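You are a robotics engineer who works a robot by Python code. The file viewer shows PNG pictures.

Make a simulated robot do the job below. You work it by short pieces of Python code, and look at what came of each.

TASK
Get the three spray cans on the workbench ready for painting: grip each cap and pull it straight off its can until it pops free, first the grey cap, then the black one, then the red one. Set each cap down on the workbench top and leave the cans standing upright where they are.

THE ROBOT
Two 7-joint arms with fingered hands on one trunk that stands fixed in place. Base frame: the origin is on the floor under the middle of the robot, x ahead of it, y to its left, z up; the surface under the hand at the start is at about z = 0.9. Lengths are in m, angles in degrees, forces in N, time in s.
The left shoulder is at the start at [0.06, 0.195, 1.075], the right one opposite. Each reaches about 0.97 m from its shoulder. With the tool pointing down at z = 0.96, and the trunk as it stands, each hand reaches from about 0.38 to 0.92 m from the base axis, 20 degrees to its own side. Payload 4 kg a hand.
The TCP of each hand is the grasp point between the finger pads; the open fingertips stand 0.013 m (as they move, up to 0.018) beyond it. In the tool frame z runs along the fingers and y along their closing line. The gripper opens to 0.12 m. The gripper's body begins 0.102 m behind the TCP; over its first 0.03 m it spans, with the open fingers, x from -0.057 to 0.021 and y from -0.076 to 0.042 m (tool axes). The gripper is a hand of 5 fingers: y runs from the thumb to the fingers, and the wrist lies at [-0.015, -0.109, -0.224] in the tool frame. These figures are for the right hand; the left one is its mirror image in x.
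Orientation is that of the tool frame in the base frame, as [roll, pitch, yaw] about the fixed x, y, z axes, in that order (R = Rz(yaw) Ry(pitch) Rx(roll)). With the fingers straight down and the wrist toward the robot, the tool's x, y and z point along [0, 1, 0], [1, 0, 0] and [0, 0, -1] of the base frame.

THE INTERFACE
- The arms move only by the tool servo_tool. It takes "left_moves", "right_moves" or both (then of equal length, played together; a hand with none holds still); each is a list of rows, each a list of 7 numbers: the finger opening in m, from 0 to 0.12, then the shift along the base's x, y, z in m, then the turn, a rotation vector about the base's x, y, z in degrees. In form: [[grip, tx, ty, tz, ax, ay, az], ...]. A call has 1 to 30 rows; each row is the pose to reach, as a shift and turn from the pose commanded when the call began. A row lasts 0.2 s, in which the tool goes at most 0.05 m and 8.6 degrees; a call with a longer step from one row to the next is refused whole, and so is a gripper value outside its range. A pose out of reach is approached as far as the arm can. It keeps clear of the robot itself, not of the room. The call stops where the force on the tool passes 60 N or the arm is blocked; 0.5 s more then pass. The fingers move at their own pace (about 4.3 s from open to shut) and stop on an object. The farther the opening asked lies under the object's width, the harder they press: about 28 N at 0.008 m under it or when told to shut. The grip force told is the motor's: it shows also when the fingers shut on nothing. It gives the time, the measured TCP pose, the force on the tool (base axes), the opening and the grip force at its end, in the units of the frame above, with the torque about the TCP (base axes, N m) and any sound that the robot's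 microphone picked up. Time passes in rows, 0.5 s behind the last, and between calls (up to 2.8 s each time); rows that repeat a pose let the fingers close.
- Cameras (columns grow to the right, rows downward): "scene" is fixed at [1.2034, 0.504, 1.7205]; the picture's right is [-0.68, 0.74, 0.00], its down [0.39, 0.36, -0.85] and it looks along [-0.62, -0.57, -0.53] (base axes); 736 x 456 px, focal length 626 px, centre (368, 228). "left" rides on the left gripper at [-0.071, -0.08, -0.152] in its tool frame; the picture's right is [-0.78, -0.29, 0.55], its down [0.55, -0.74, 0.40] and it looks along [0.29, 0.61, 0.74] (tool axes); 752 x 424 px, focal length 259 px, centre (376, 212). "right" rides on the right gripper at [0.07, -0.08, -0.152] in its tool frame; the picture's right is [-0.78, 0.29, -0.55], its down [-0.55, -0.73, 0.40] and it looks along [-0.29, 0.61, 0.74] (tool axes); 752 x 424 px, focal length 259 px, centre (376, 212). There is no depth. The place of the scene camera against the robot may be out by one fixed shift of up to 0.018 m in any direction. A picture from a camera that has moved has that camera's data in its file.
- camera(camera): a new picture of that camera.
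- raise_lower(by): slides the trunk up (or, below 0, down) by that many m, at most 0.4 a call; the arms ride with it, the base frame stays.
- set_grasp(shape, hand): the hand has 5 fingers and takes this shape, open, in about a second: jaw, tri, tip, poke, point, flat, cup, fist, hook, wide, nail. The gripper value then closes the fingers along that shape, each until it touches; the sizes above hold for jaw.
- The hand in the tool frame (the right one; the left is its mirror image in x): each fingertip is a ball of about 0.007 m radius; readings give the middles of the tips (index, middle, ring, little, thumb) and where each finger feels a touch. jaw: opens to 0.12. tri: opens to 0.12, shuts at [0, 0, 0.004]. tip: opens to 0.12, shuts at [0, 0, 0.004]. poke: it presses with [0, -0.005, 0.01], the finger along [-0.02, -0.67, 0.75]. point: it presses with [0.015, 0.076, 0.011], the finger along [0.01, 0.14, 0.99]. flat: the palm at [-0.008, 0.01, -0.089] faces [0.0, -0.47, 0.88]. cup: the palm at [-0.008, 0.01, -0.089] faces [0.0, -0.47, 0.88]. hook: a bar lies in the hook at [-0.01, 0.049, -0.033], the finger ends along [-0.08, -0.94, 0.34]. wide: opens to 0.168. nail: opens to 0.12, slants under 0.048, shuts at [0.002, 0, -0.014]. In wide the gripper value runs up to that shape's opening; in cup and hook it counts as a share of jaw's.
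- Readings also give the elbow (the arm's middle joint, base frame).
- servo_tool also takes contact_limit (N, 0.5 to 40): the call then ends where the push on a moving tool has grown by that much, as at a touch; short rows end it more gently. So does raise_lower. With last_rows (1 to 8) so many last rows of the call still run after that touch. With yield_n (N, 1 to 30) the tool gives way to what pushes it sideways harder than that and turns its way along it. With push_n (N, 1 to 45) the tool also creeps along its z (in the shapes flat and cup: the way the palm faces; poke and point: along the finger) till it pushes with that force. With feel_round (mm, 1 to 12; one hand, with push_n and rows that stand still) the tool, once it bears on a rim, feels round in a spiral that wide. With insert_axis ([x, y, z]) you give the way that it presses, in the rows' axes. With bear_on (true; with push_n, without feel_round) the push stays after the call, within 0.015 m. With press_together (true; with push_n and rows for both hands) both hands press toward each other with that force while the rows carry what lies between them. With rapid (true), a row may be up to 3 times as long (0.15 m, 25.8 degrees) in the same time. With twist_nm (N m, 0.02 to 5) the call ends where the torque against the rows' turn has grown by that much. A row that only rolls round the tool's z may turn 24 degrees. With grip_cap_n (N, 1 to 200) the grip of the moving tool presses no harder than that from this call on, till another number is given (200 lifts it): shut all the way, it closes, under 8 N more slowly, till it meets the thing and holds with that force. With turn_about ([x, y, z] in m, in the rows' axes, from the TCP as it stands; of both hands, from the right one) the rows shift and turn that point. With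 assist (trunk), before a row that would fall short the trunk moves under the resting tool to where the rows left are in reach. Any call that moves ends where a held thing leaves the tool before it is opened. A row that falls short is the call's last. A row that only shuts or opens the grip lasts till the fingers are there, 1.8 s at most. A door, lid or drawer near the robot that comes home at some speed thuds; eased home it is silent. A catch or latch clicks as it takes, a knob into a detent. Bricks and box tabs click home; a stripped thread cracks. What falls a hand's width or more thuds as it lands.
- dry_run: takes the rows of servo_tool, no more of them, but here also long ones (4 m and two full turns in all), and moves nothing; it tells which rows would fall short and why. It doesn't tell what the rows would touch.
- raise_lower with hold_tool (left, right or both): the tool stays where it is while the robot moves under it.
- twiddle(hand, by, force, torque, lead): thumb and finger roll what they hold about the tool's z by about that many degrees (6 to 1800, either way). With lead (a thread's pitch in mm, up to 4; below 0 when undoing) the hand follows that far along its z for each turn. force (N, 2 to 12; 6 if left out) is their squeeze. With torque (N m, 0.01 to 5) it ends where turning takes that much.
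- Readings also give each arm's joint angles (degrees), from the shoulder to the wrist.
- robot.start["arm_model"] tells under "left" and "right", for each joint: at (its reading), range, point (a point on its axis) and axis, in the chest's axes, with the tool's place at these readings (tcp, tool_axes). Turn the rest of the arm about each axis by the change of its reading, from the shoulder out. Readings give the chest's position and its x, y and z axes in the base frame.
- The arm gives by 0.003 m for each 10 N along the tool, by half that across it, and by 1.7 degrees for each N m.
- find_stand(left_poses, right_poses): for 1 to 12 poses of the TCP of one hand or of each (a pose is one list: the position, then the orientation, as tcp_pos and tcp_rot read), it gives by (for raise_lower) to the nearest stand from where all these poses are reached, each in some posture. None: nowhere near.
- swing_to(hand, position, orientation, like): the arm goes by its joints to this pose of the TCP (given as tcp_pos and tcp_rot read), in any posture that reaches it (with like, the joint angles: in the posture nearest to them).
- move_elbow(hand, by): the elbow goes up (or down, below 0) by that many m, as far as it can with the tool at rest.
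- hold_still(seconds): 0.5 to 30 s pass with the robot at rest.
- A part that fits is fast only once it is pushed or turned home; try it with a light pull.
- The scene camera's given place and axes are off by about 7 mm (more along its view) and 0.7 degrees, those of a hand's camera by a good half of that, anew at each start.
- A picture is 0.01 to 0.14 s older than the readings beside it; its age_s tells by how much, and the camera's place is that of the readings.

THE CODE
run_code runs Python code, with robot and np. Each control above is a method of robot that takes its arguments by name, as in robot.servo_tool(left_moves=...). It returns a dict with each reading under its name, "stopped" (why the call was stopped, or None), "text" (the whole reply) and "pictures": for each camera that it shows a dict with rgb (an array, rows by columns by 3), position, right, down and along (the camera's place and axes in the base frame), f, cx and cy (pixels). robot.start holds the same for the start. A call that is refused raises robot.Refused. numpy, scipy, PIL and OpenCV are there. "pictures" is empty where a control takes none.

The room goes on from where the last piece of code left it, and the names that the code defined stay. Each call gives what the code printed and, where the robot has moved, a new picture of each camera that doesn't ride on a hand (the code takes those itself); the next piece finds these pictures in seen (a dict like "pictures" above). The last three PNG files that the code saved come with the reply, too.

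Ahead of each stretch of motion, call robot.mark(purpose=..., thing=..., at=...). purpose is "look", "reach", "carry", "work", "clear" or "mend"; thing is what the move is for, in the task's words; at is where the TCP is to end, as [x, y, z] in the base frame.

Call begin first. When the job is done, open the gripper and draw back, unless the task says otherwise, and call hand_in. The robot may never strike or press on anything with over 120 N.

Request:
begin()

```text
The code runs in /workdir/runs/start0.
clock: 0.0
left_tcp_pos: [0.5628, 0.047, 1.2383]
left_tcp_rot: [-179.9, 0.0, 90.0]
left_contact_force: [0.6, -0.6, -0.3]
left_ft_torque: [0.02, -0.05, 0.02]
left_grip_width: 0.1194
left_gripper_force: 0.0
left_shape: jaw
left_fingertips: [[-0.0059, 0.067, 0.0052], [0.0112, 0.0673, 0.0049], [0.0284, 0.0682, -0.0005], [0.0432, 0.0695, -0.0169], [0.0, -0.0667, 0.0024]]
left_joint angles: [-37.3, 11.0, 2.0, 95.2, -43.3, 60.7, 49.9]
left_elbow: [0.1398, 0.2498, 1.4152]
right_tcp_pos: [0.4493, -0.3544, 1.2874]
right_tcp_rot: [-179.9, 0.0, 90.0]
right_contact_force: [-0.1, -0.1, 0.0]
right_ft_torque: [-0.02, 0.01, -0.01]
right_grip_width: 0.1195
right_gripper_force: 0.0
right_shape: jaw
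right_fingertips: [[0.0056, 0.0665, 0.0049], [-0.0107, 0.0667, 0.005], [-0.0281, 0.0679, 0.0001], [-0.0428, 0.0689, -0.0184], [0.0007, -0.0665, 0.0021]]
right_joint angles: [11.9, -16.4, 15.4, 95.6, -16.0, 63.8, -0.1]
right_elbow: [-0.0007, -0.2883, 1.4074]
trunk travel left (down, up): [-0.497, 0.093]
chest position: [0.0004, -0.0006, 1.0746]
chest axes: [[1.0, 0.0004, -0.001], [-0.0004, 1.0, 0.0006], [0.001, -0.0006, 1.0]]
at 0 s; pictures: scene
```

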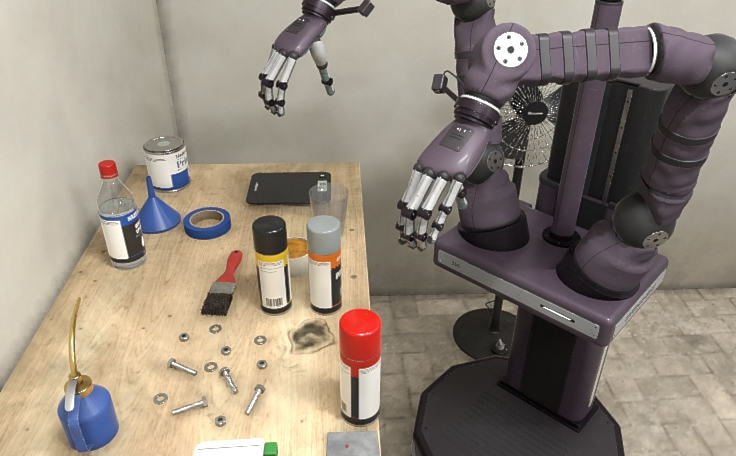

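```python
from PIL import Image
import json
print(robot.start.keys())
print(robot.start['arm_model'])
pics={}
for c in ['scene','left','right']:
    r=robot.camera(camera=c)
    p=r['pictures'][c]
    pics[c]=p
    print(c,{k:v for k,v in p.items() if k!='rgb'})
    im=Image.fromarray(p['rgb'])
    im.resize((im.width*2,im.height*2),Image.LANCZOS).save(f'{c}0.png')
```

```text
dict_keys(['stopped', 'text', 'clock', 'left_tcp_pos', 'left_tcp_rot', 'left_contact_force', 'left_ft_torque', 'left_grip_width', 'left_gripper_force', 'left_shape', 'left_fingertips', 'left_joint angles', 'left_elbow', 'right_tcp_pos', 'right_tcp_rot', 'right_contact_force', 'right_ft_torque', 'right_grip_width', 'right_gripper_force', 'right_shape', 'right_fingertips', 'right_joint angles', 'right_elbow', 'trunk travel left (down, up)', 'chest position', 'chest axes', 'pictures', 'arm_model'])
{'left': {'at': [-37.29, 10.97, 1.95, 95.21, -43.26, 60.7, 49.93], 'range': [[-129.0, 129.0], [-84.0, 118.0], [-147.0, 147.0], [2.0, 147.0], [-164.0, 164.0], [-115.0, 115.0], [-172.0, 172.0]], 'point': [[0.059, 0.1382, -0.1558], [0.0589, 0.1953, 0.0002], [0.0748, 0.2194, 0.1019], [0.1405, 0.2515, 0.3404], [0.2328, 0.1823, 0.3707], [0.4512, 0.0637, 0.3882], [0.4934, 0.0636, 0.3323]], 'axis': [[-0.001, 0.3434, 0.9392], [0.6061, 0.7472, -0.2726], [-0.1503, -0.2289, -0.9618], [0.6324, 0.7255, -0.2716], [-0.7431, 0.6671, 0.0519], [0.6105, 0.6442, 0.4608], [-0.6026, 0.0002, 0.798]], 'slides': [False, False, False, False, False, False, False], 'tcp': [0.56, 0.0486, 0.1646], 'tool_axes': [[-0.0003, 1.0, -0.0005], [1.0, 0.0003, 0.001], [0.001, -0.0005, -1.0]]}, 'right': {'at': [11.9, -16.37, 15.38, 95.6, -15.95, 63.82, -0.13], 'range': [[-129.0, 129.0], [-84.0, 118.0], [-147.0, 147.0], [2.0, 147.0], [-164.0, 164.0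], [-115.0, 115.0], [-172.0, 172.0]], 'point': [[0.059, -0.1371, -0.1557], [0.0589, -0.194, 0.0005], [0.0296, -0.223, 0.0978], [-0.0025, -0.2916, 0.3355], [0.1018, -0.3021, 0.3924], [0.3379, -0.3674, 0.4377], [0.3801, -0.3674, 0.3819]], 'axis': [[0.001, 0.3424, -0.9396], [0.2059, 0.9194, 0.3352], [-0.2768, -0.2739, 0.9211], [-0.0504, 0.9613, 0.2707], [0.9821, -0.0016, 0.1886], [0.0015, 1.0, 0.0008], [0.6026, -0.0002, -0.798]], 'slides': [False, False, False, False, False, False, False], 'tcp': [0.4468, -0.3525, 0.2141], 'tool_axes': [[-0.0004, 1.0, -0.0006], [1.0, 0.0004, 0.001], [0.001, -0.0006, -1.0]]}}
scene {'position': array([1.2034, 0.504 , 1.7205]), 'right': array([-0.6778,  0.7352,  0.    ]), 'down': array([ 0.3901,  0.3596, -0.8476]), 'along': array([-0.6232, -0.5745, -0.5306]), 'f': 626.4, 'cx': 368.0, 'cy': 228.0, 'age_s': 0.046}
left {'position': array([ 0.4837, -0.0236,  1.3913]), 'right': array([-0.2919, -0.7843, -0.5475]), 'down': array([-0.7362,  0.5496, -0.3949]), 'along': array([ 0.6106,  0.2877, -0.7378]), 'f': 258.9, 'cx': 376.0, 'cy': 212.0, 'age_s': 0.037}
right {'position': array([ 0.3699, -0.2834,  1.4394]), 'right': array([ 0.2913, -0.7858,  0.5455]), 'down': array([-0.7359, -0.5485, -0.397 ]), 'along': array([ 0.6112, -0.2857, -0.7381]), 'f': 258.9, 'cx': 376.0, 'cy': 212.0, 'age_s': 0.017}
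at 0 s; pictures: scene0.png, left0.png, right0.png
```

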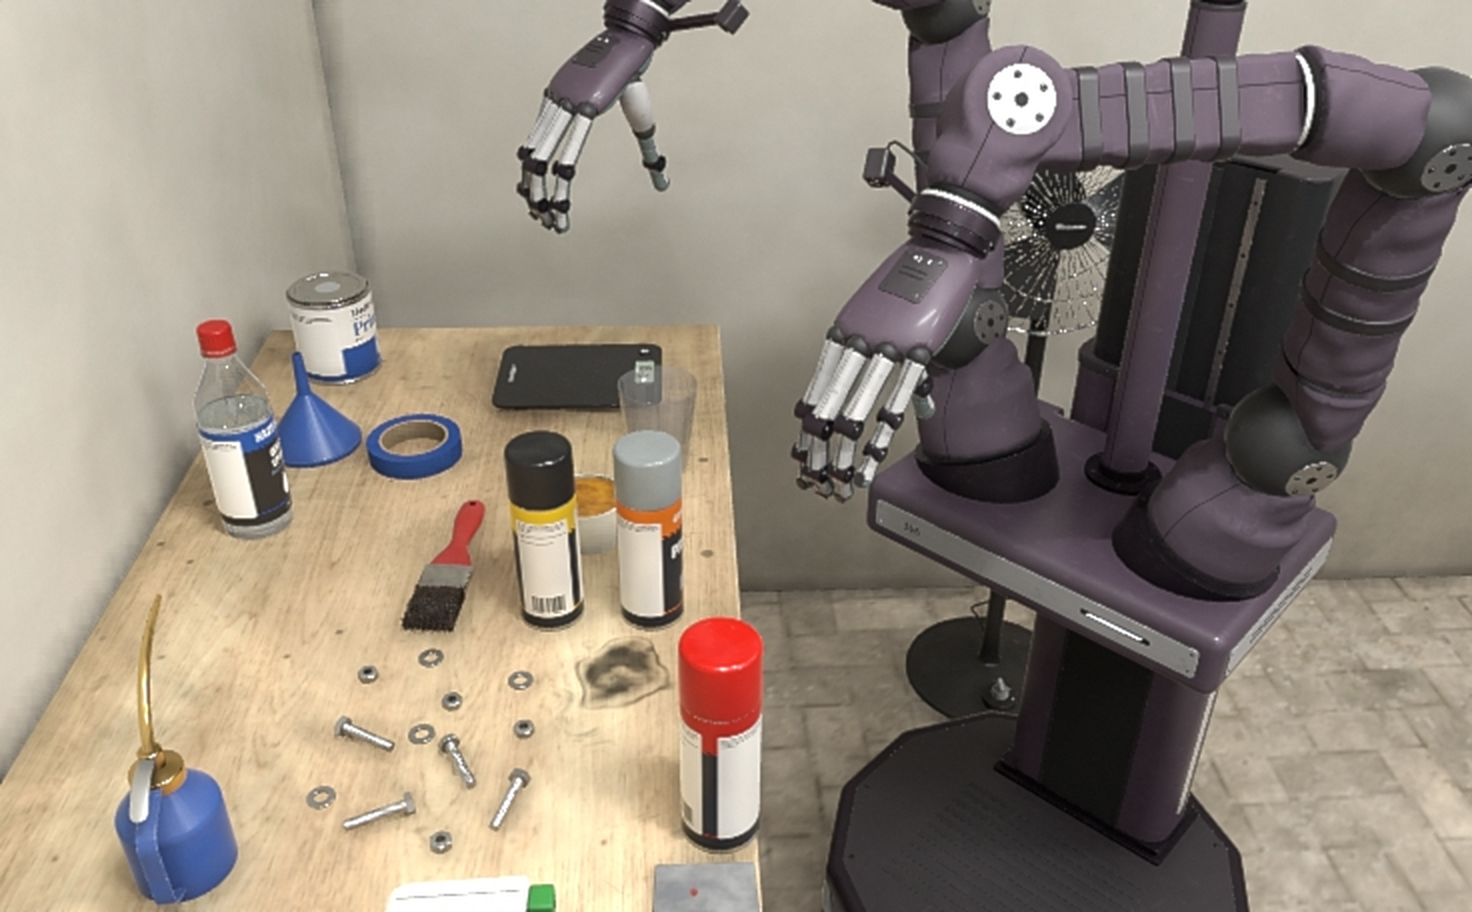

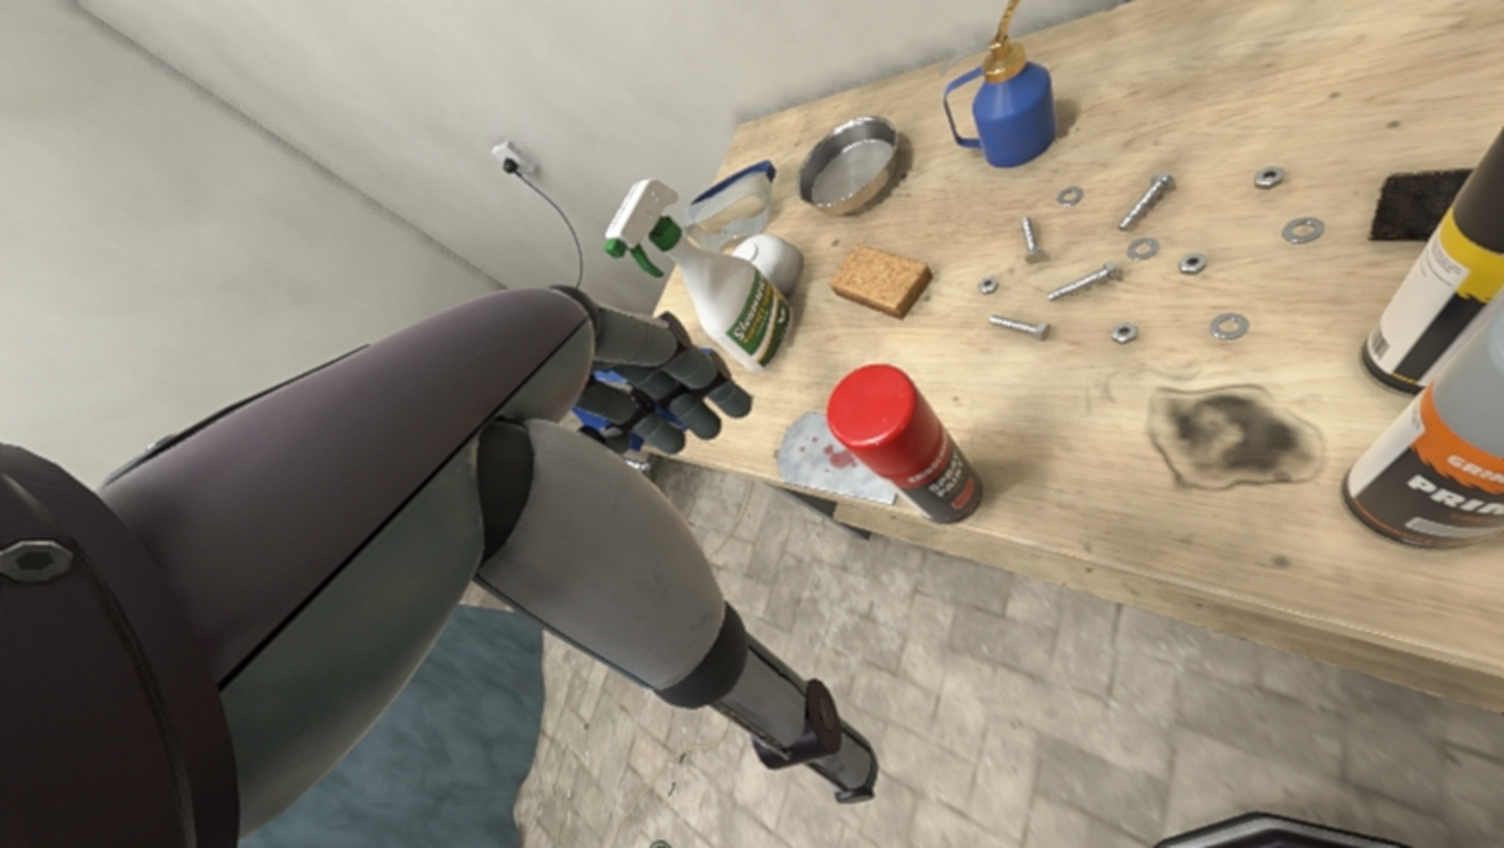

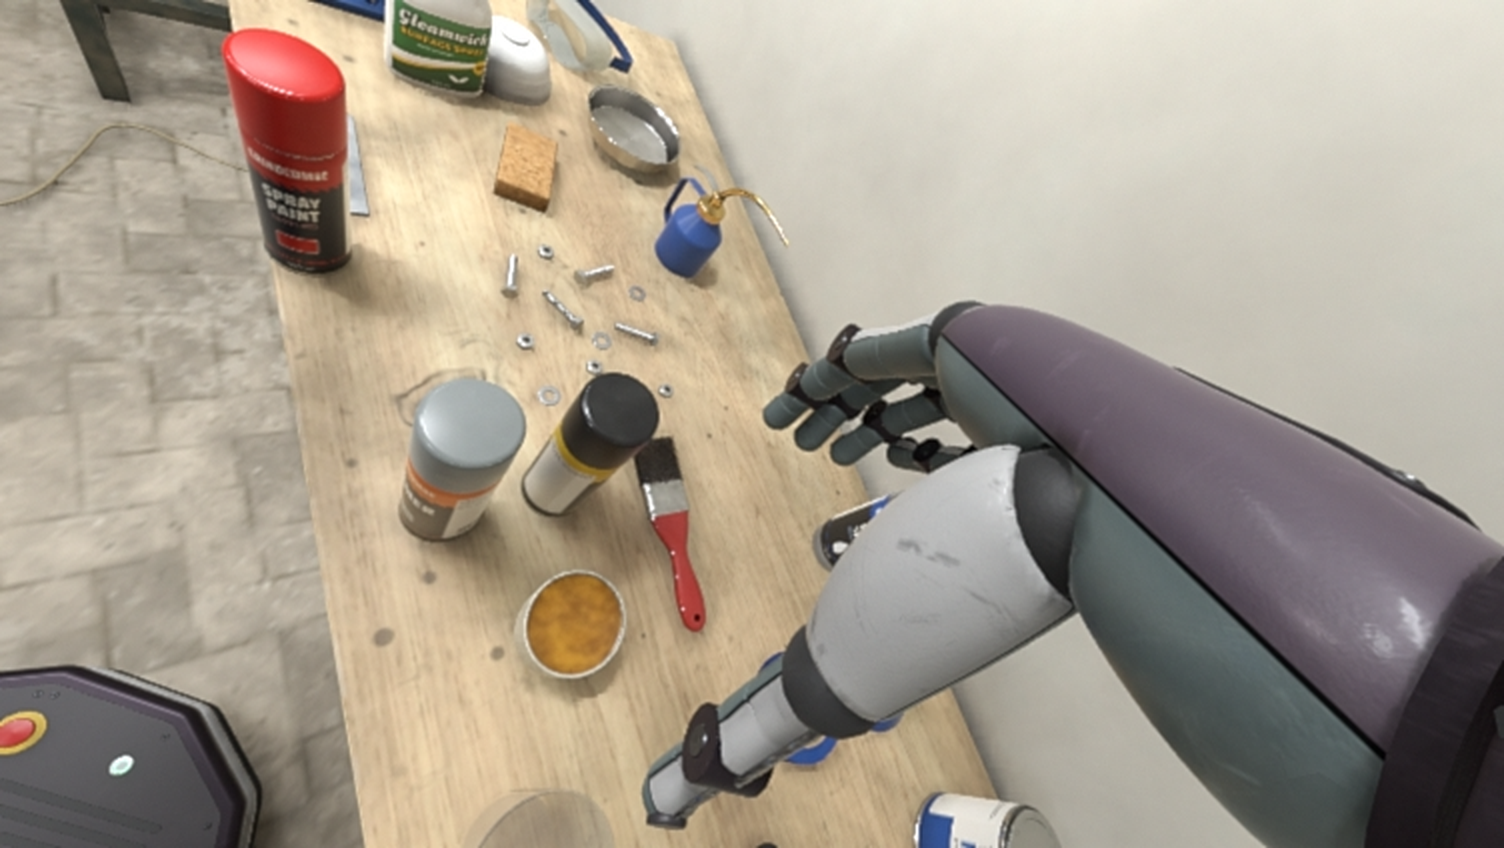

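```python
import cv2
from scipy.spatial.transform import Rotation as Rot
from scipy.optimize import least_squares
def ray(p,u,v):
    d=np.array(p['along'])+(u-p['cx'])/p['f']*np.array(p['right'])+(v-p['cy'])/p['f']*np.array(p['down'])
    return np.array(p['position']),d/np.linalg.norm(d)
def onz(p,u,v,z):
    o,d=ray(p,u,v); return o+d*(z-o[2])/d[2]
def proj(p,X):
    X=np.atleast_2d(X)-np.array(p['position'])
    z=X@np.array(p['along'])
    return np.stack([p['cx']+p['f']*(X@np.array(p['right']))/z,p['cy']+p['f']*(X@np.array(p['down']))/z],1)
def tri(obs):
    A=np.zeros((3,3));b=np.zeros(3)
    for p,u,v in obs:
        o,d=ray(p,u,v);M=np.eye(3)-np.outer(d,d);A+=M;b+=M@o
    X=np.linalg.solve(A,b)
    return X,[np.round(proj(p,X)[0]-[u,v],1) for p,u,v in obs]
def crop(p,u0,v0,u1,v1,s,name,grid=10):
    im=p['rgb'][v0:v1,u0:u1]
    im=cv2.resize(im,None,fx=s,fy=s,interpolation=cv2.INTER_CUBIC).copy()
    for u in range((u0//grid+1)*grid,u1,grid):
        x=int((u-u0)*s); cv2.line(im,(x,0),(x,6),(255,0,0),1)
        if u%(2*grid)==0: cv2.putText(im,str(u),(x-12,18),cv2.FONT_HERSHEY_SIMPLEX,0.4,(255,0,0),1)
    for v in range((v0//grid+1)*grid,v1,grid):
        y=int((v-v0)*s); cv2.line(im,(0,y),(6,y),(255,0,0),1)
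        if v%(2*grid)==0: cv2.putText(im,str(v),(8,y+4),cv2.FONT_HERSHEY_SIMPLEX,0.4,(255,0,0),1)
    Image.fromarray(im).save(name)
np.set_printoptions(precision=4,suppress=True,linewidth=150)
S,L,R=pics['scene'],pics['left'],pics['right']
feat={'w1':[(520,680),(1229,326),(548.5,395.5)],'w2':[(431,657.5),(1303,230),None],'w3':[(421.5,734),(1142.5,248.5),(601,341)],'w4':[(321,797),(1070,195.5),(637.5,293.5)],
'n1':[(524.5,728),(1124.5,332),(525,341.5)],'n2':[(452,700.5),(1192,263),(593.5,367)],'n3':[(368,674),(1268.5,177),(665,390)],'n4':[(441,841.5),(988,285.5),(545.5,251.5)]}
for k,v in feat.items():
    obs=[(p,q[0]/2,q[1]/2) for p,q in zip([S,L,R],v) if q]
    print(k,*tri(obs), tri(obs[1:])[0] if len(obs)==3 else '')
crop(S,230,190,400,440,5,'a.png')
crop(L,380,150,752,300,4,'b.png')
crop(R,100,0,360,350,4,'c.png')
```

```text
w1 [ 0.6823 -0.2521  0.9049] [array([1.5, 1.6]), array([ 3.7, -0.8]), array([ 0.6, -1.4])] [ 0.687  -0.2525  0.8934]
w2 [ 0.7226 -0.3373  0.9091] [array([1.4, 1.3]), array([ 1.6, -2.4])] 
w3 [ 0.788  -0.2623  0.9042] [array([1.3, 1.7]), array([ 3.1, -0.7]), array([ 0.5, -1.4])] [ 0.7956 -0.2632  0.892 ]
w4 [ 0.8906 -0.2635  0.9045] [array([1.1, 1.6]), array([ 2.4, -0.7]), array([ 0.2, -1.3])] [ 0.9006 -0.2647  0.8923]
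n1 [ 0.7227 -0.1971  0.9087] [array([0.9, 1.3]), array([ 3. , -0.2]), array([ 0.4, -1.5])] [ 0.729  -0.197   0.8968]
n2 [ 0.7457 -0.2731  0.9088] [array([1.3, 1.7]), array([ 3.5, -0.8]), array([ 0.5, -1.4])] [ 0.7523 -0.2743  0.8966]
n3 [ 0.7778 -0.3613  0.9083] [array([1.5, 1.9]), array([ 3.4, -1.2]), array([ 0.7, -1.2])] [ 0.7836 -0.3632  0.898 ]
n4 [ 0.8512 -0.1459  0.9083] [array([1.2, 1.4]), array([ 2.1, -0.5]), array([ 0.2, -1.3])] [ 0.8603 -0.1447  0.8963]
at 0 s; pictures: a.png, b.png, c.png
```

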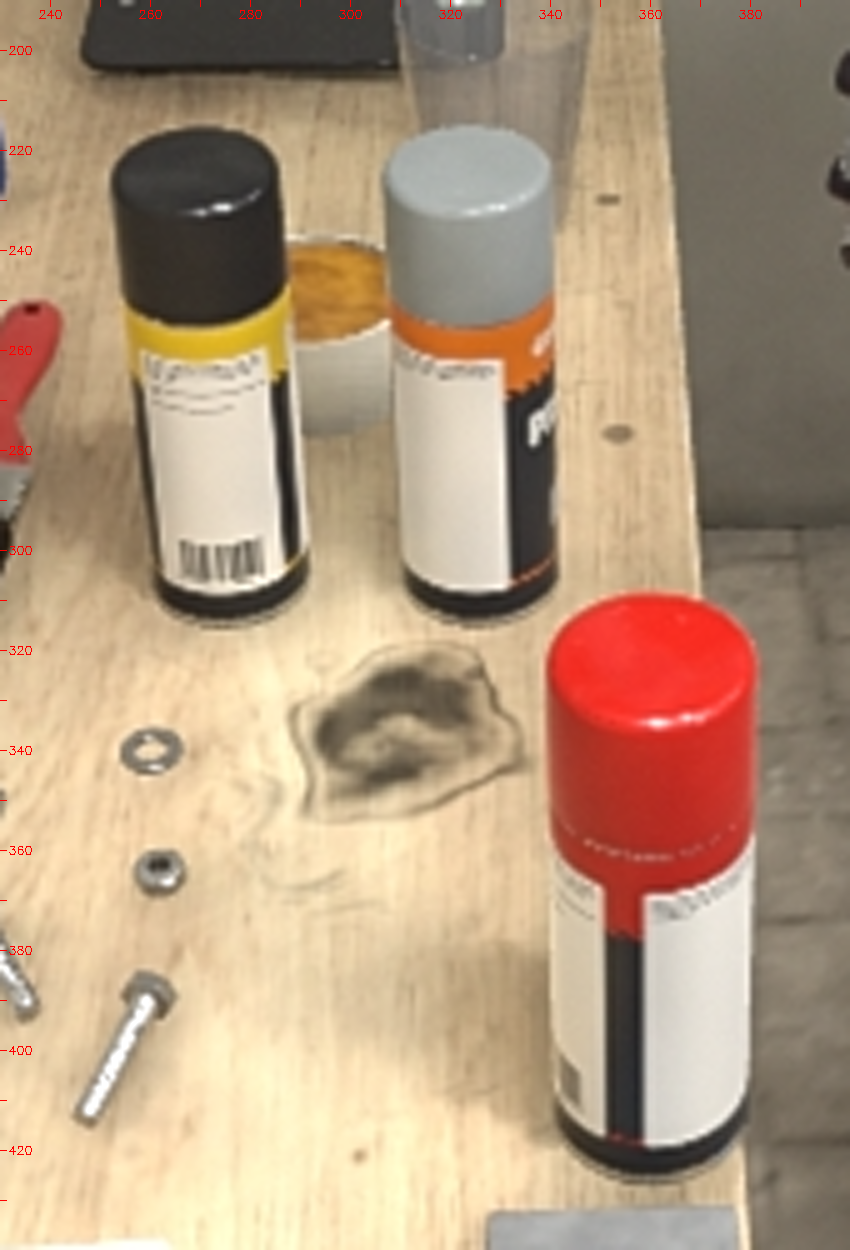

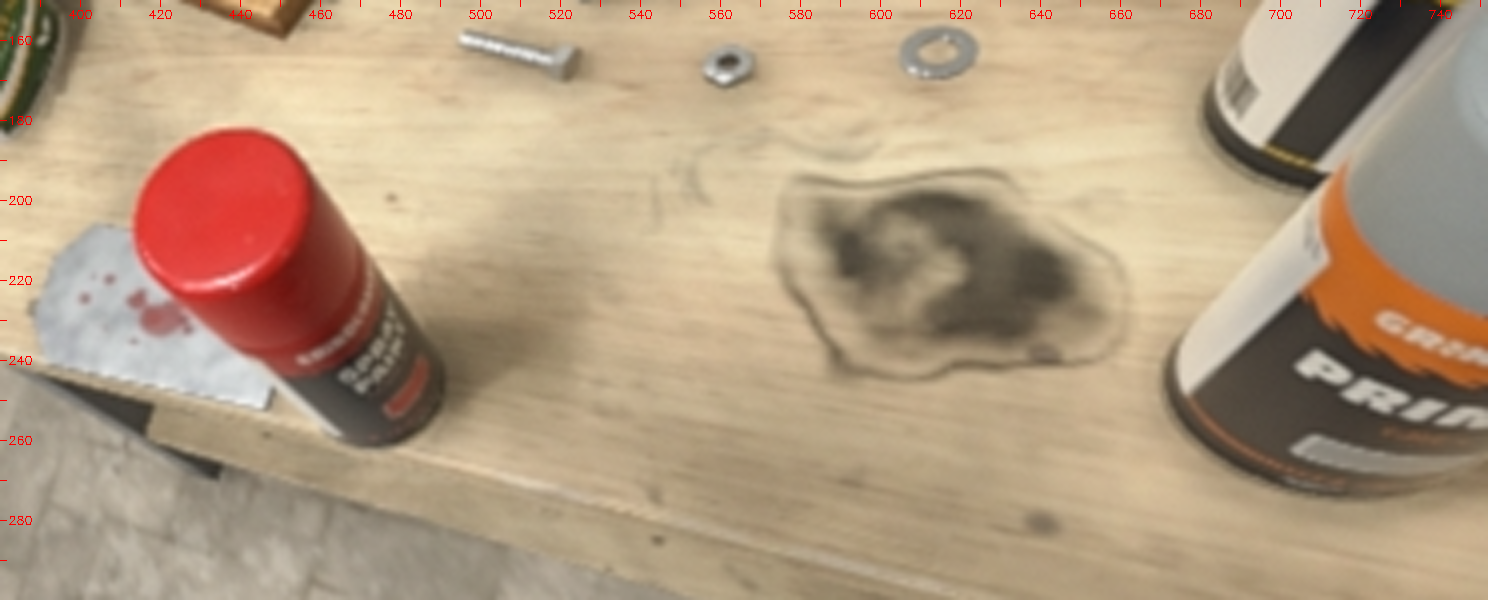

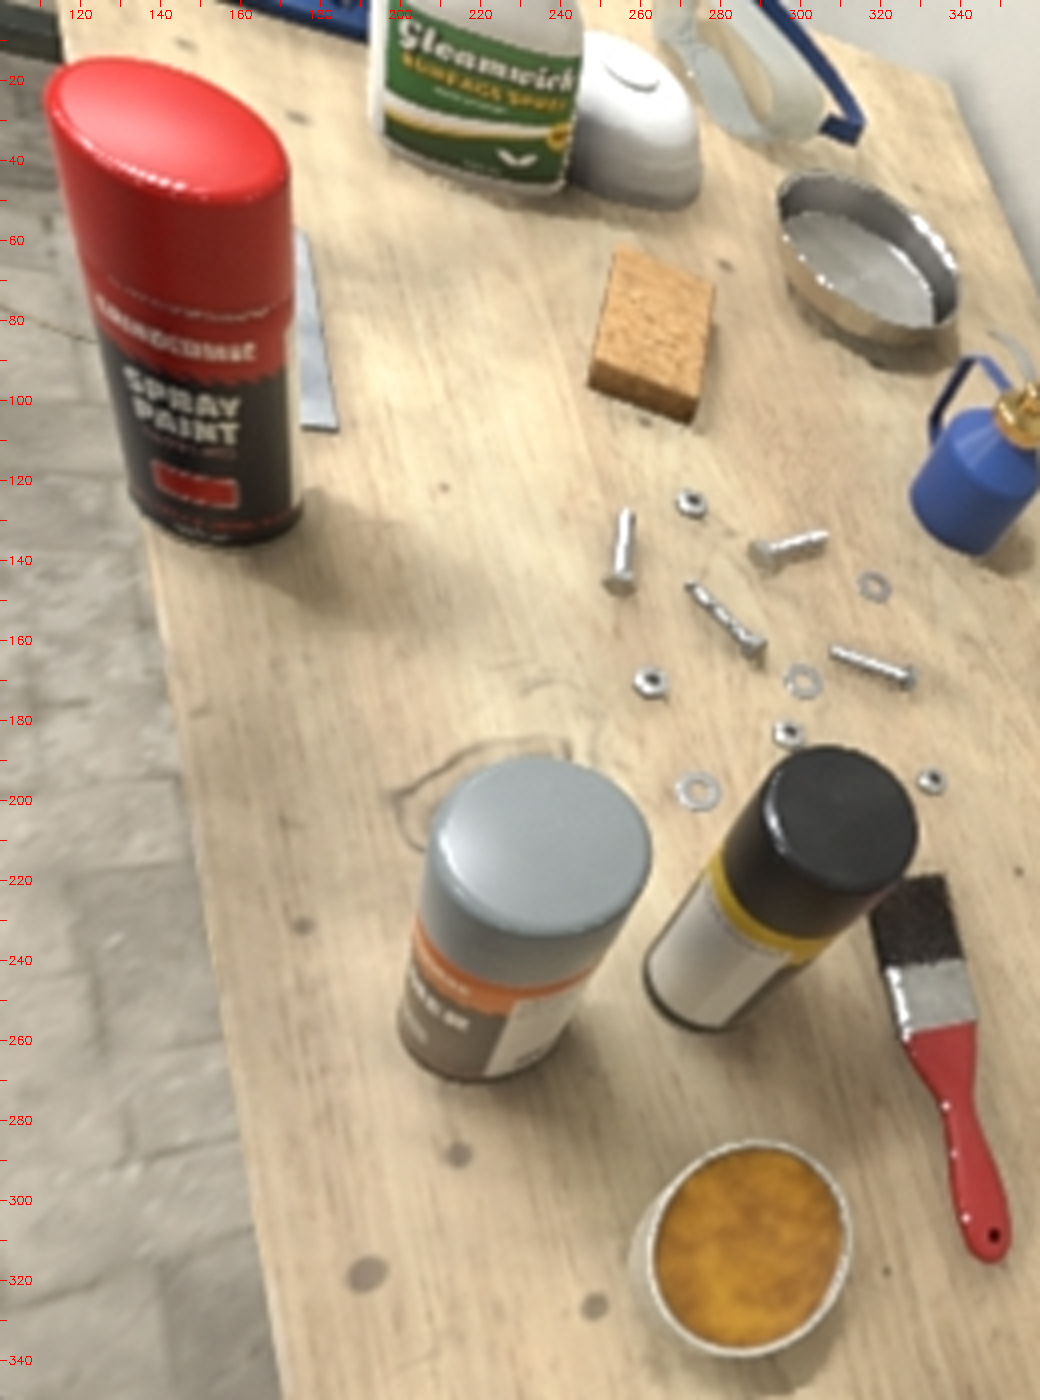

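```python
st=robot.start
def Rm(rpy): return Rot.from_euler('xyz',rpy,degrees=True).as_matrix()
def tips(r,h):
    return np.array(r[h+'_tcp_pos'])+np.array(r[h+'_fingertips'])@Rm(r[h+'_tcp_rot']).T
def overlay(p,box,s,name,pts=(),lines=(),rad=0.007):
    u0,v0,u1,v1=box
    im=cv2.resize(p['rgb'][v0:v1,u0:u1],None,fx=s,fy=s,interpolation=cv2.INTER_CUBIC).copy()
    for X in pts:
        q=proj(p,X)[0]; z=(np.array(X)-p['position'])@p['along']
        c=(int((q[0]-u0)*s),int((q[1]-v0)*s))
        cv2.circle(im,c,max(1,int(rad*p['f']/z*s)),(0,255,0),1); cv2.circle(im,c,1,(0,255,0),1)
    for P in lines:
        P=np.array(P)
        if ((P-p['position'])@p['along']).min()<0.01: continue
        q=(proj(p,P)-[u0,v0])*s
        cv2.polylines(im,[np.round(q*16).astype(np.int32)],False,(0,255,0),1,cv2.LINE_AA,4)
    for u in range((u0//20+1)*20,u1,20):
        x=int((u-u0)*s); cv2.line(im,(x,0),(x,6),(255,0,0),1); cv2.putText(im,str(u),(x-12,18),cv2.FONT_HERSHEY_SIMPLEX,0.35,(255,0,0),1)
    for v in range((v0//20+1)*20,v1,20):
        y=int((v-v0)*s); cv2.line(im,(0,y),(6,y),(255,0,0),1); cv2.putText(im,str(v),(8,y+4),cv2.FONT_HERSHEY_SIMPLEX,0.35,(255,0,0),1)
    Image.fromarray(im).save(name)
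overlay(S,(240,60,470,270),5,'a.png',list(tips(st,'left'))+list(tips(st,'right')))
overlay(L,(270,130,470,420),4,'b.png',tips(st,'left'))
overlay(R,(300,130,500,420),4,'c.png',tips(st,'right'))
```

```text
at 0 s; pictures: a.png, b.png, c.png
```

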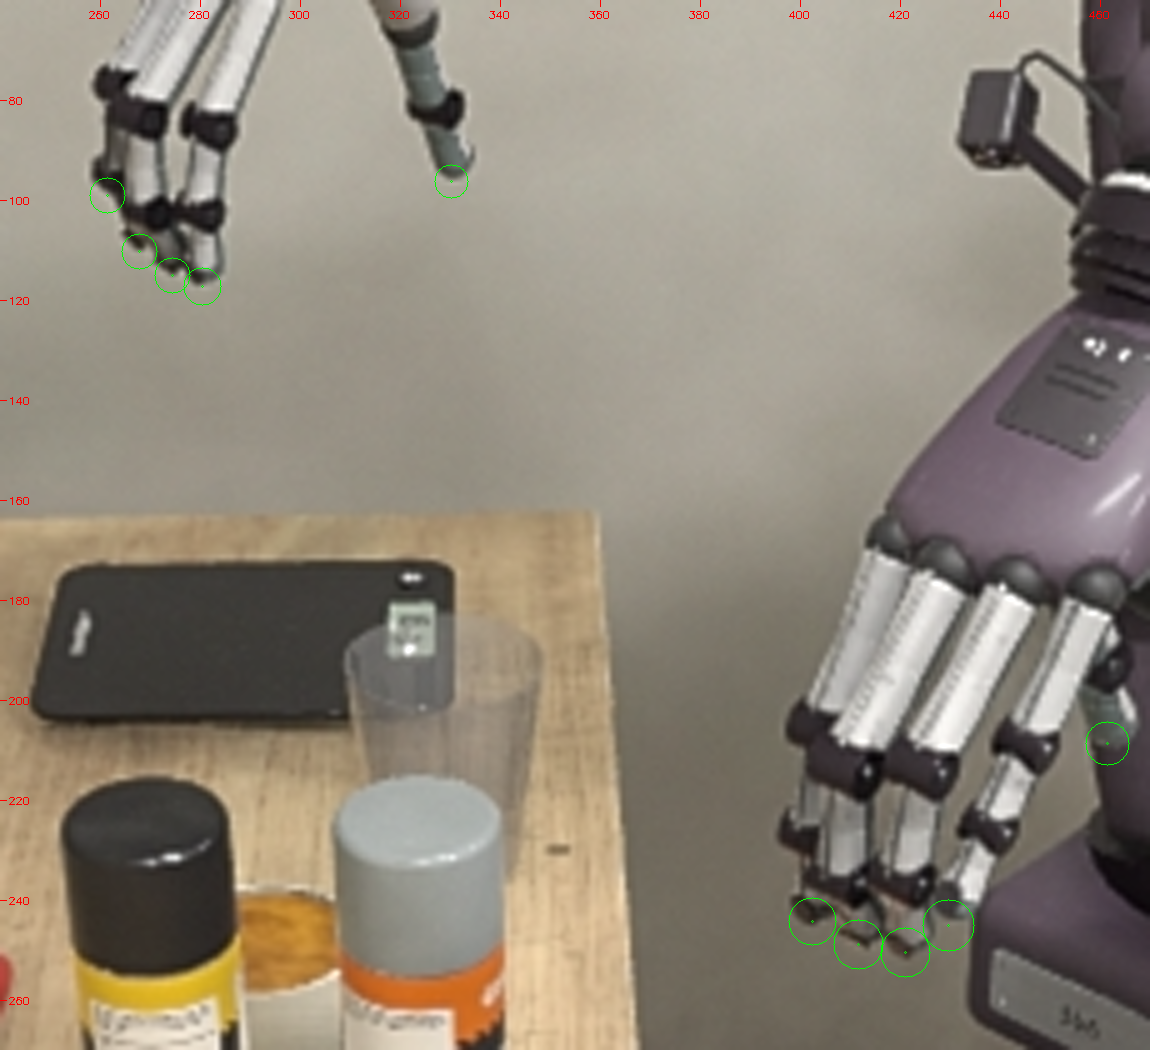

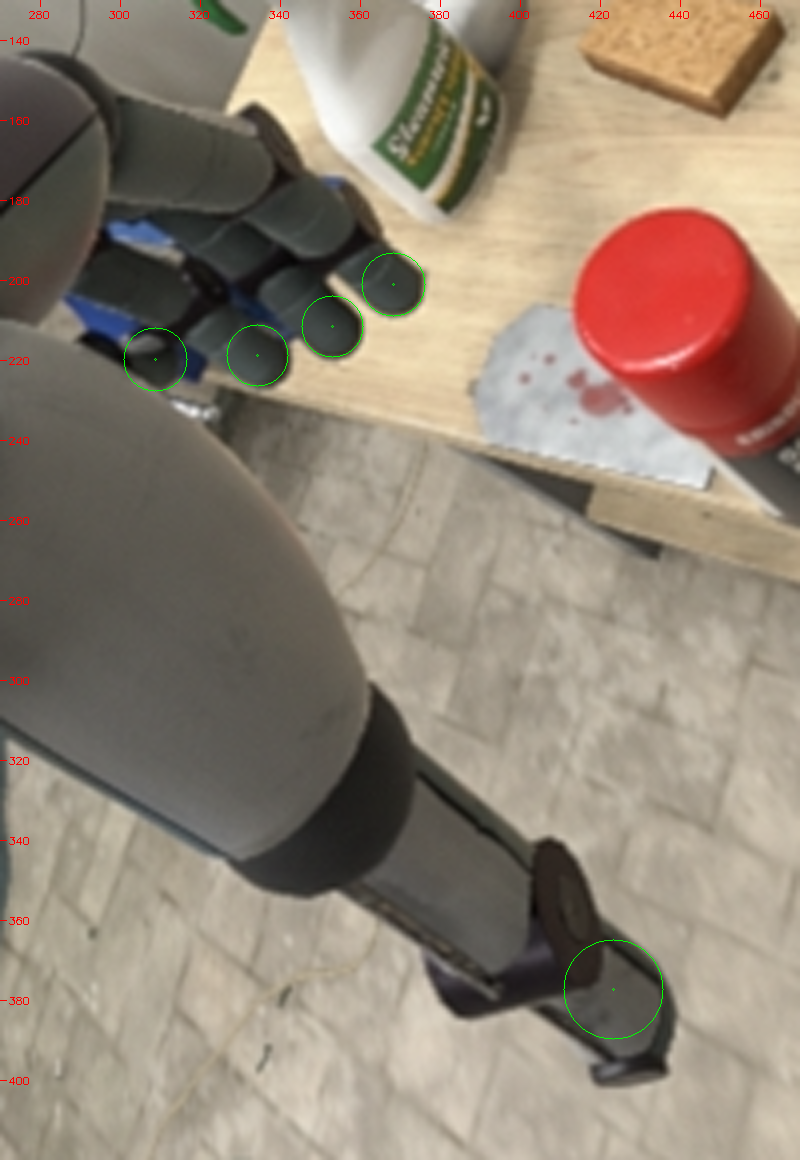

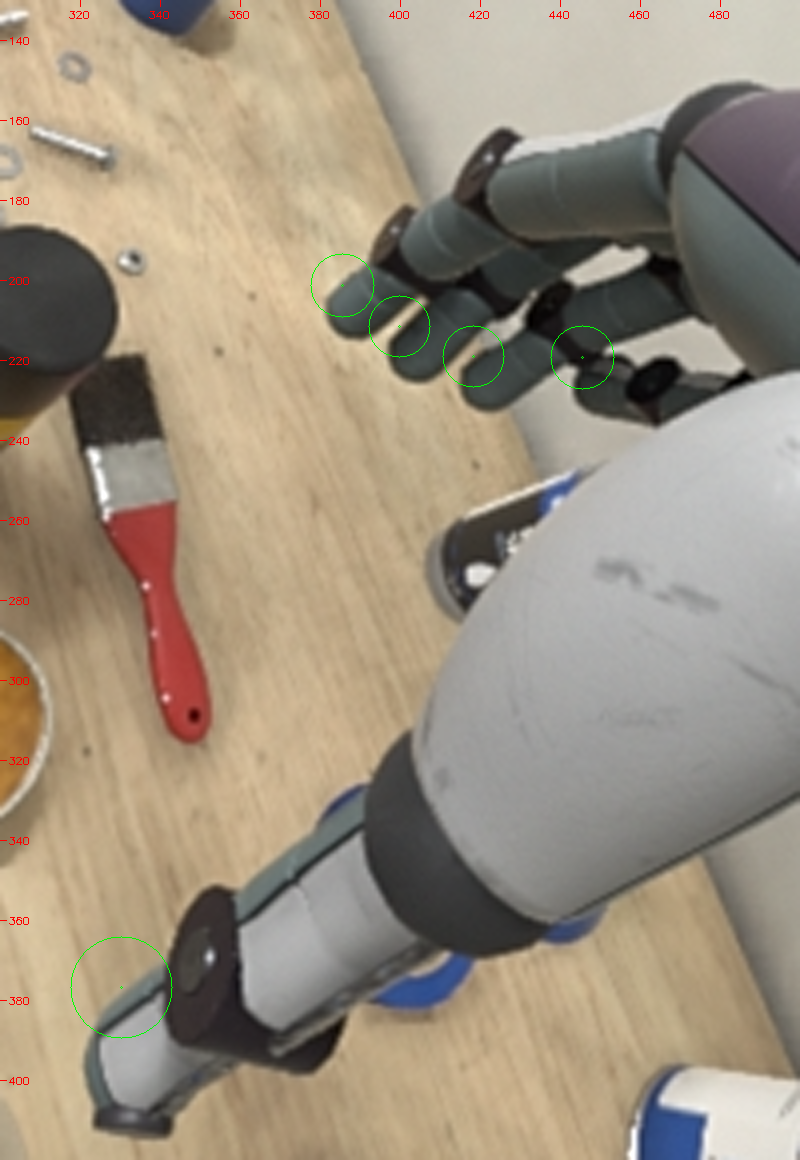

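```python
def corr(p,c):
    # c: 3 shift in camera axes, 3 rot (deg) in camera axes
    B=np.stack([p['right'],p['down'],p['along']],1)
    U,_,Vt=np.linalg.svd(B);B=U@Vt
    B2=B@Rot.from_rotvec(c[3:],degrees=True).as_matrix()
    q=dict(p);q['position']=np.array(p['position'])+B@c[:3];q['right'],q['down'],q['along']=B2.T
    return q
F={k:[None if q is None else (q[0]/2,q[1]/2) for q in v] for k,v in feat.items()}
F['k1']=[(230+360/5,190+1156/5),(380+392/4,150+198/4),(100+445/4,488/4)]
F['k2']=[(230+618/5,190+433/5),None,(100+366/4,1275/4)]
F['cl']=[(230+489/5,190+1213/5),None,(100+338/4,431/4)]
F['k3']=[None,(380+1042/4,150+522/4),(100+302/4,926/4)]
F['br']=[(230+32/5,190+308/5),None,(100+994/4,1236/4)]
F['rt']=[(230+652/5,190+657/5),(380+224/4,150+209/4),(100+167/4,126/4)]
F['gt']=[(230+468/5,190+170/5),None,(100+541/4,845/4)]
F['bt']=[(230+196/5,190+170/5),None,(100+840/4,818/4)]
names=list(F)
X0=np.array([tri([(p,*q) for p,q in zip([S,L,R],F[k]) if q])[0] for k in names])
tl,tr=tips(st,'left'),tips(st,'right')
known=[(1,tl[0],(368.3,201.5),.7),(1,tl[1],(353,212),.7),(1,tl[2],(334.3,219.3),.7),(2,tr[0],(389.5,207),.7),(2,tr[1],(404.3,218),.7),(2,tr[2],(423,225),.7),
(0,tr[0],(280.6,113.6),1),(0,tr[4],(330.4,92.6),2),(0,tl[4],(461.4,207),2),(0,tl[0],(402.4,240.6),1),(0,tl[2],(421,247),1)]
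def res(x):
    cs=x[:18].reshape(3,6);z=x[18];X=x[19:].reshape(-1,3)
    P=[corr(p,c) for p,c in zip([S,L,R],cs)]
    r=[]
    for k,Xk in zip(names,X):
        for p,q in zip(P,F[k]):
            if q: r+=list((proj(p,Xk)[0]-q)/(0.4 if k[1]!='t' else 1))
        if k[0] in 'wkc': r.append((Xk[2]-z-(0.002 if k[0]!='k' else 0))/0.001)
    for i,Xk,q,s in known: r+=list((proj(P[i],Xk)[0]-q)/s)
    r+=list(cs[0,:3]/0.01)+list(cs[0,3:]/0.5)
    for i in (1,2): r+=list(cs[i,:3]/0.003)+list(cs[i,3:]/0.3)
    return np.array(r)
sol=least_squares(res,np.r_[np.zeros(18),0.9,X0.ravel()])
CS=sol.x[:18].reshape(3,6);print(CS,sol.x[18],sol.cost)
cov=np.linalg.inv(sol.jac.T@sol.jac);sd=np.sqrt(np.diag(cov));print(sd[18])
for k,X,s in zip(names,sol.x[19:].reshape(-1,3),sd[19:].reshape(-1,3)): print(k,X,s)
print(np.round(sol.fun,1))
Sc,Lc,Rc=[corr(p,c) for p,c in zip([S,L,R],CS)]
```

```text
[[-0.0045  0.0023  0.0013 -0.1857  0.2896 -0.1734]
 [-0.0004 -0.0009  0.0003 -0.1481  0.0984 -0.0501]
 [-0.004  -0.004   0.0032  0.2741  0.1723 -0.0729]] 0.9020409058058902 10.531783157570905
0.00221723428670177
w1 [ 0.6847 -0.249   0.9039] [0.0015 0.0012 0.0023]
w2 [ 0.7233 -0.337   0.9039] [0.0017 0.0016 0.0024]
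w3 [ 0.7903 -0.2587  0.9037] [0.0019 0.0013 0.0023]
w4 [ 0.8925 -0.2597  0.904 ] [0.0022 0.0015 0.0023]
n1 [ 0.7252 -0.194   0.9076] [0.0016 0.0011 0.0022]
n2 [ 0.7481 -0.2697  0.908 ] [0.0017 0.0013 0.0023]
n3 [ 0.7799 -0.3576  0.9078] [0.0019 0.0016 0.0025]
n4 [ 0.8535 -0.1428  0.9073] [0.002  0.0012 0.0023]
k1 [ 0.7613 -0.0491  0.9018] [0.0017 0.0011 0.0022]
k2 [ 0.4177 -0.2597  0.9021] [0.0013 0.0012 0.0024]
cl [0.7506 0.001  0.905 ] [0.0017 0.0012 0.0022]
k3 [ 0.5246 -0.1528  0.9019] [0.0013 0.001  0.0023]
br [ 0.5443 -0.5037  0.9177] [0.0016 0.0021 0.0029]
rt [0.6803 0.0072 1.0983] [0.0014 0.0011 0.0016]
gt [ 0.525  -0.2322  1.0972] [0.0015 0.0012 0.0022]
bt [ 0.5949 -0.3064  1.0975] [0.0017 0.0015 0.0022]
[ 0.7  0.  -0.2 -0.3  0.6  0.2 -0.2  0.3  0.2  0.  -0.3 -0.1  0.3 -0.   0.2 -0.   0.3 -0.5 -0.3 -0.3 -0.2  0.1  0.2 -0.4 -0.1 -0.  -0.5 -0.2  0.1
  0.7  0.1 -0.4  0.2  0.2  0.2  0.1  0.4 -0.3  0.5 -0.1 -0.4  0.   0.9  0.5  0.2  0.2  0.2 -0.4 -0.2 -0.  -0.7 -0.1  0.3 -0.1 -0.9 -0.2 -0.2 -0.4
  0.1 -0.2  0.1  0.1 -0.1  0.4 -0.2  0.6  1.   0.1  0.  -0.  -0.2 -0.2 -0.1 -0.1 -0.1  0.   0.  -0.6 -1.   0.7  0.6  0.5  0.2  0.   0.1 -0.   0.1
  0.1  0.1 -0.  -0.  -0.1 -0.  -0.2  0.1 -0.   0.1  0.3 -0.4 -0.7 -0.4  0.2 -0.8 -0.2 -0.3  0.   0.  -0.8  0.1  0.2  0.3  0.1 -0.5  0.2  0.1 -0.4
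  0.6 -0.3 -0.1 -0.3  0.1 -0.5  0.3 -0.2 -1.3 -1.3  1.1  0.9  0.6 -0.2]
at 0 s; pictures: none, as the robot has not moved
```

```python
ZT=0.902
cans={'grey':np.array([0.525,-0.2322]),'black':np.array([0.5949,-0.3064]),'red':np.array([0.6803,0.0072])}
def circ(c,r,z):
    t=np.linspace(0,2*np.pi,61);return np.stack([c[0]+r*np.cos(t),c[1]+r*np.sin(t),z+0*t],1)
def canlines(r=0.029,zs=(0.902,1.042,1.095)):
    return [circ(c,r,z) for c in cans.values() for z in zs]
overlay(Sc,(230,190,400,440),5,'a.png',lines=canlines())
overlay(Rc,(100,0,360,350),4,'b.png',lines=canlines())
# top view mosaics
def topview(p,z=ZT,x0=0.2,x1=1.2,y0=-0.8,y1=0.4,s=800):
    ys=np.linspace(y1,y0,int((y1-y0)*s));xs=np.linspace(x1,x0,int((x1-x0)*s))
    Y,X=np.meshgrid(ys,xs);P=np.stack([X.ravel(),Y.ravel(),np.full(X.size,z)],1)
    q=proj(p,P);q[((P-p['position'])@p['along'])<0.01]=-10
    im=cv2.remap(p['rgb'],(q[:,0]-.5).reshape(X.shape).astype(np.float32),(q[:,1]-.5).reshape(X.shape).astype(np.float32),cv2.INTER_CUBIC)
    for x in np.arange(x0,x1+1e-6,0.1):
        r=int((x1-x)*s);cv2.line(im,(0,r),(im.shape[1],r),(0,120,255),1);cv2.putText(im,f'{x:.1f}',(2,r-2),cv2.FONT_HERSHEY_SIMPLEX,0.4,(255,0,0),1)
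    for y in np.arange(y0,y1+1e-6,0.1):
        c=int((y1-y)*s);cv2.line(im,(c,0),(c,im.shape[0]),(0,120,255),1);cv2.putText(im,f'{y:.1f}',(c+2,12),cv2.FONT_HERSHEY_SIMPLEX,0.4,(255,0,0),1)
    return im
Image.fromarray(np.vstack([topview(Rc),topview(Sc)])).save('c.png')
```

```text
at 0 s; pictures: a.png, b.png, c.png
```

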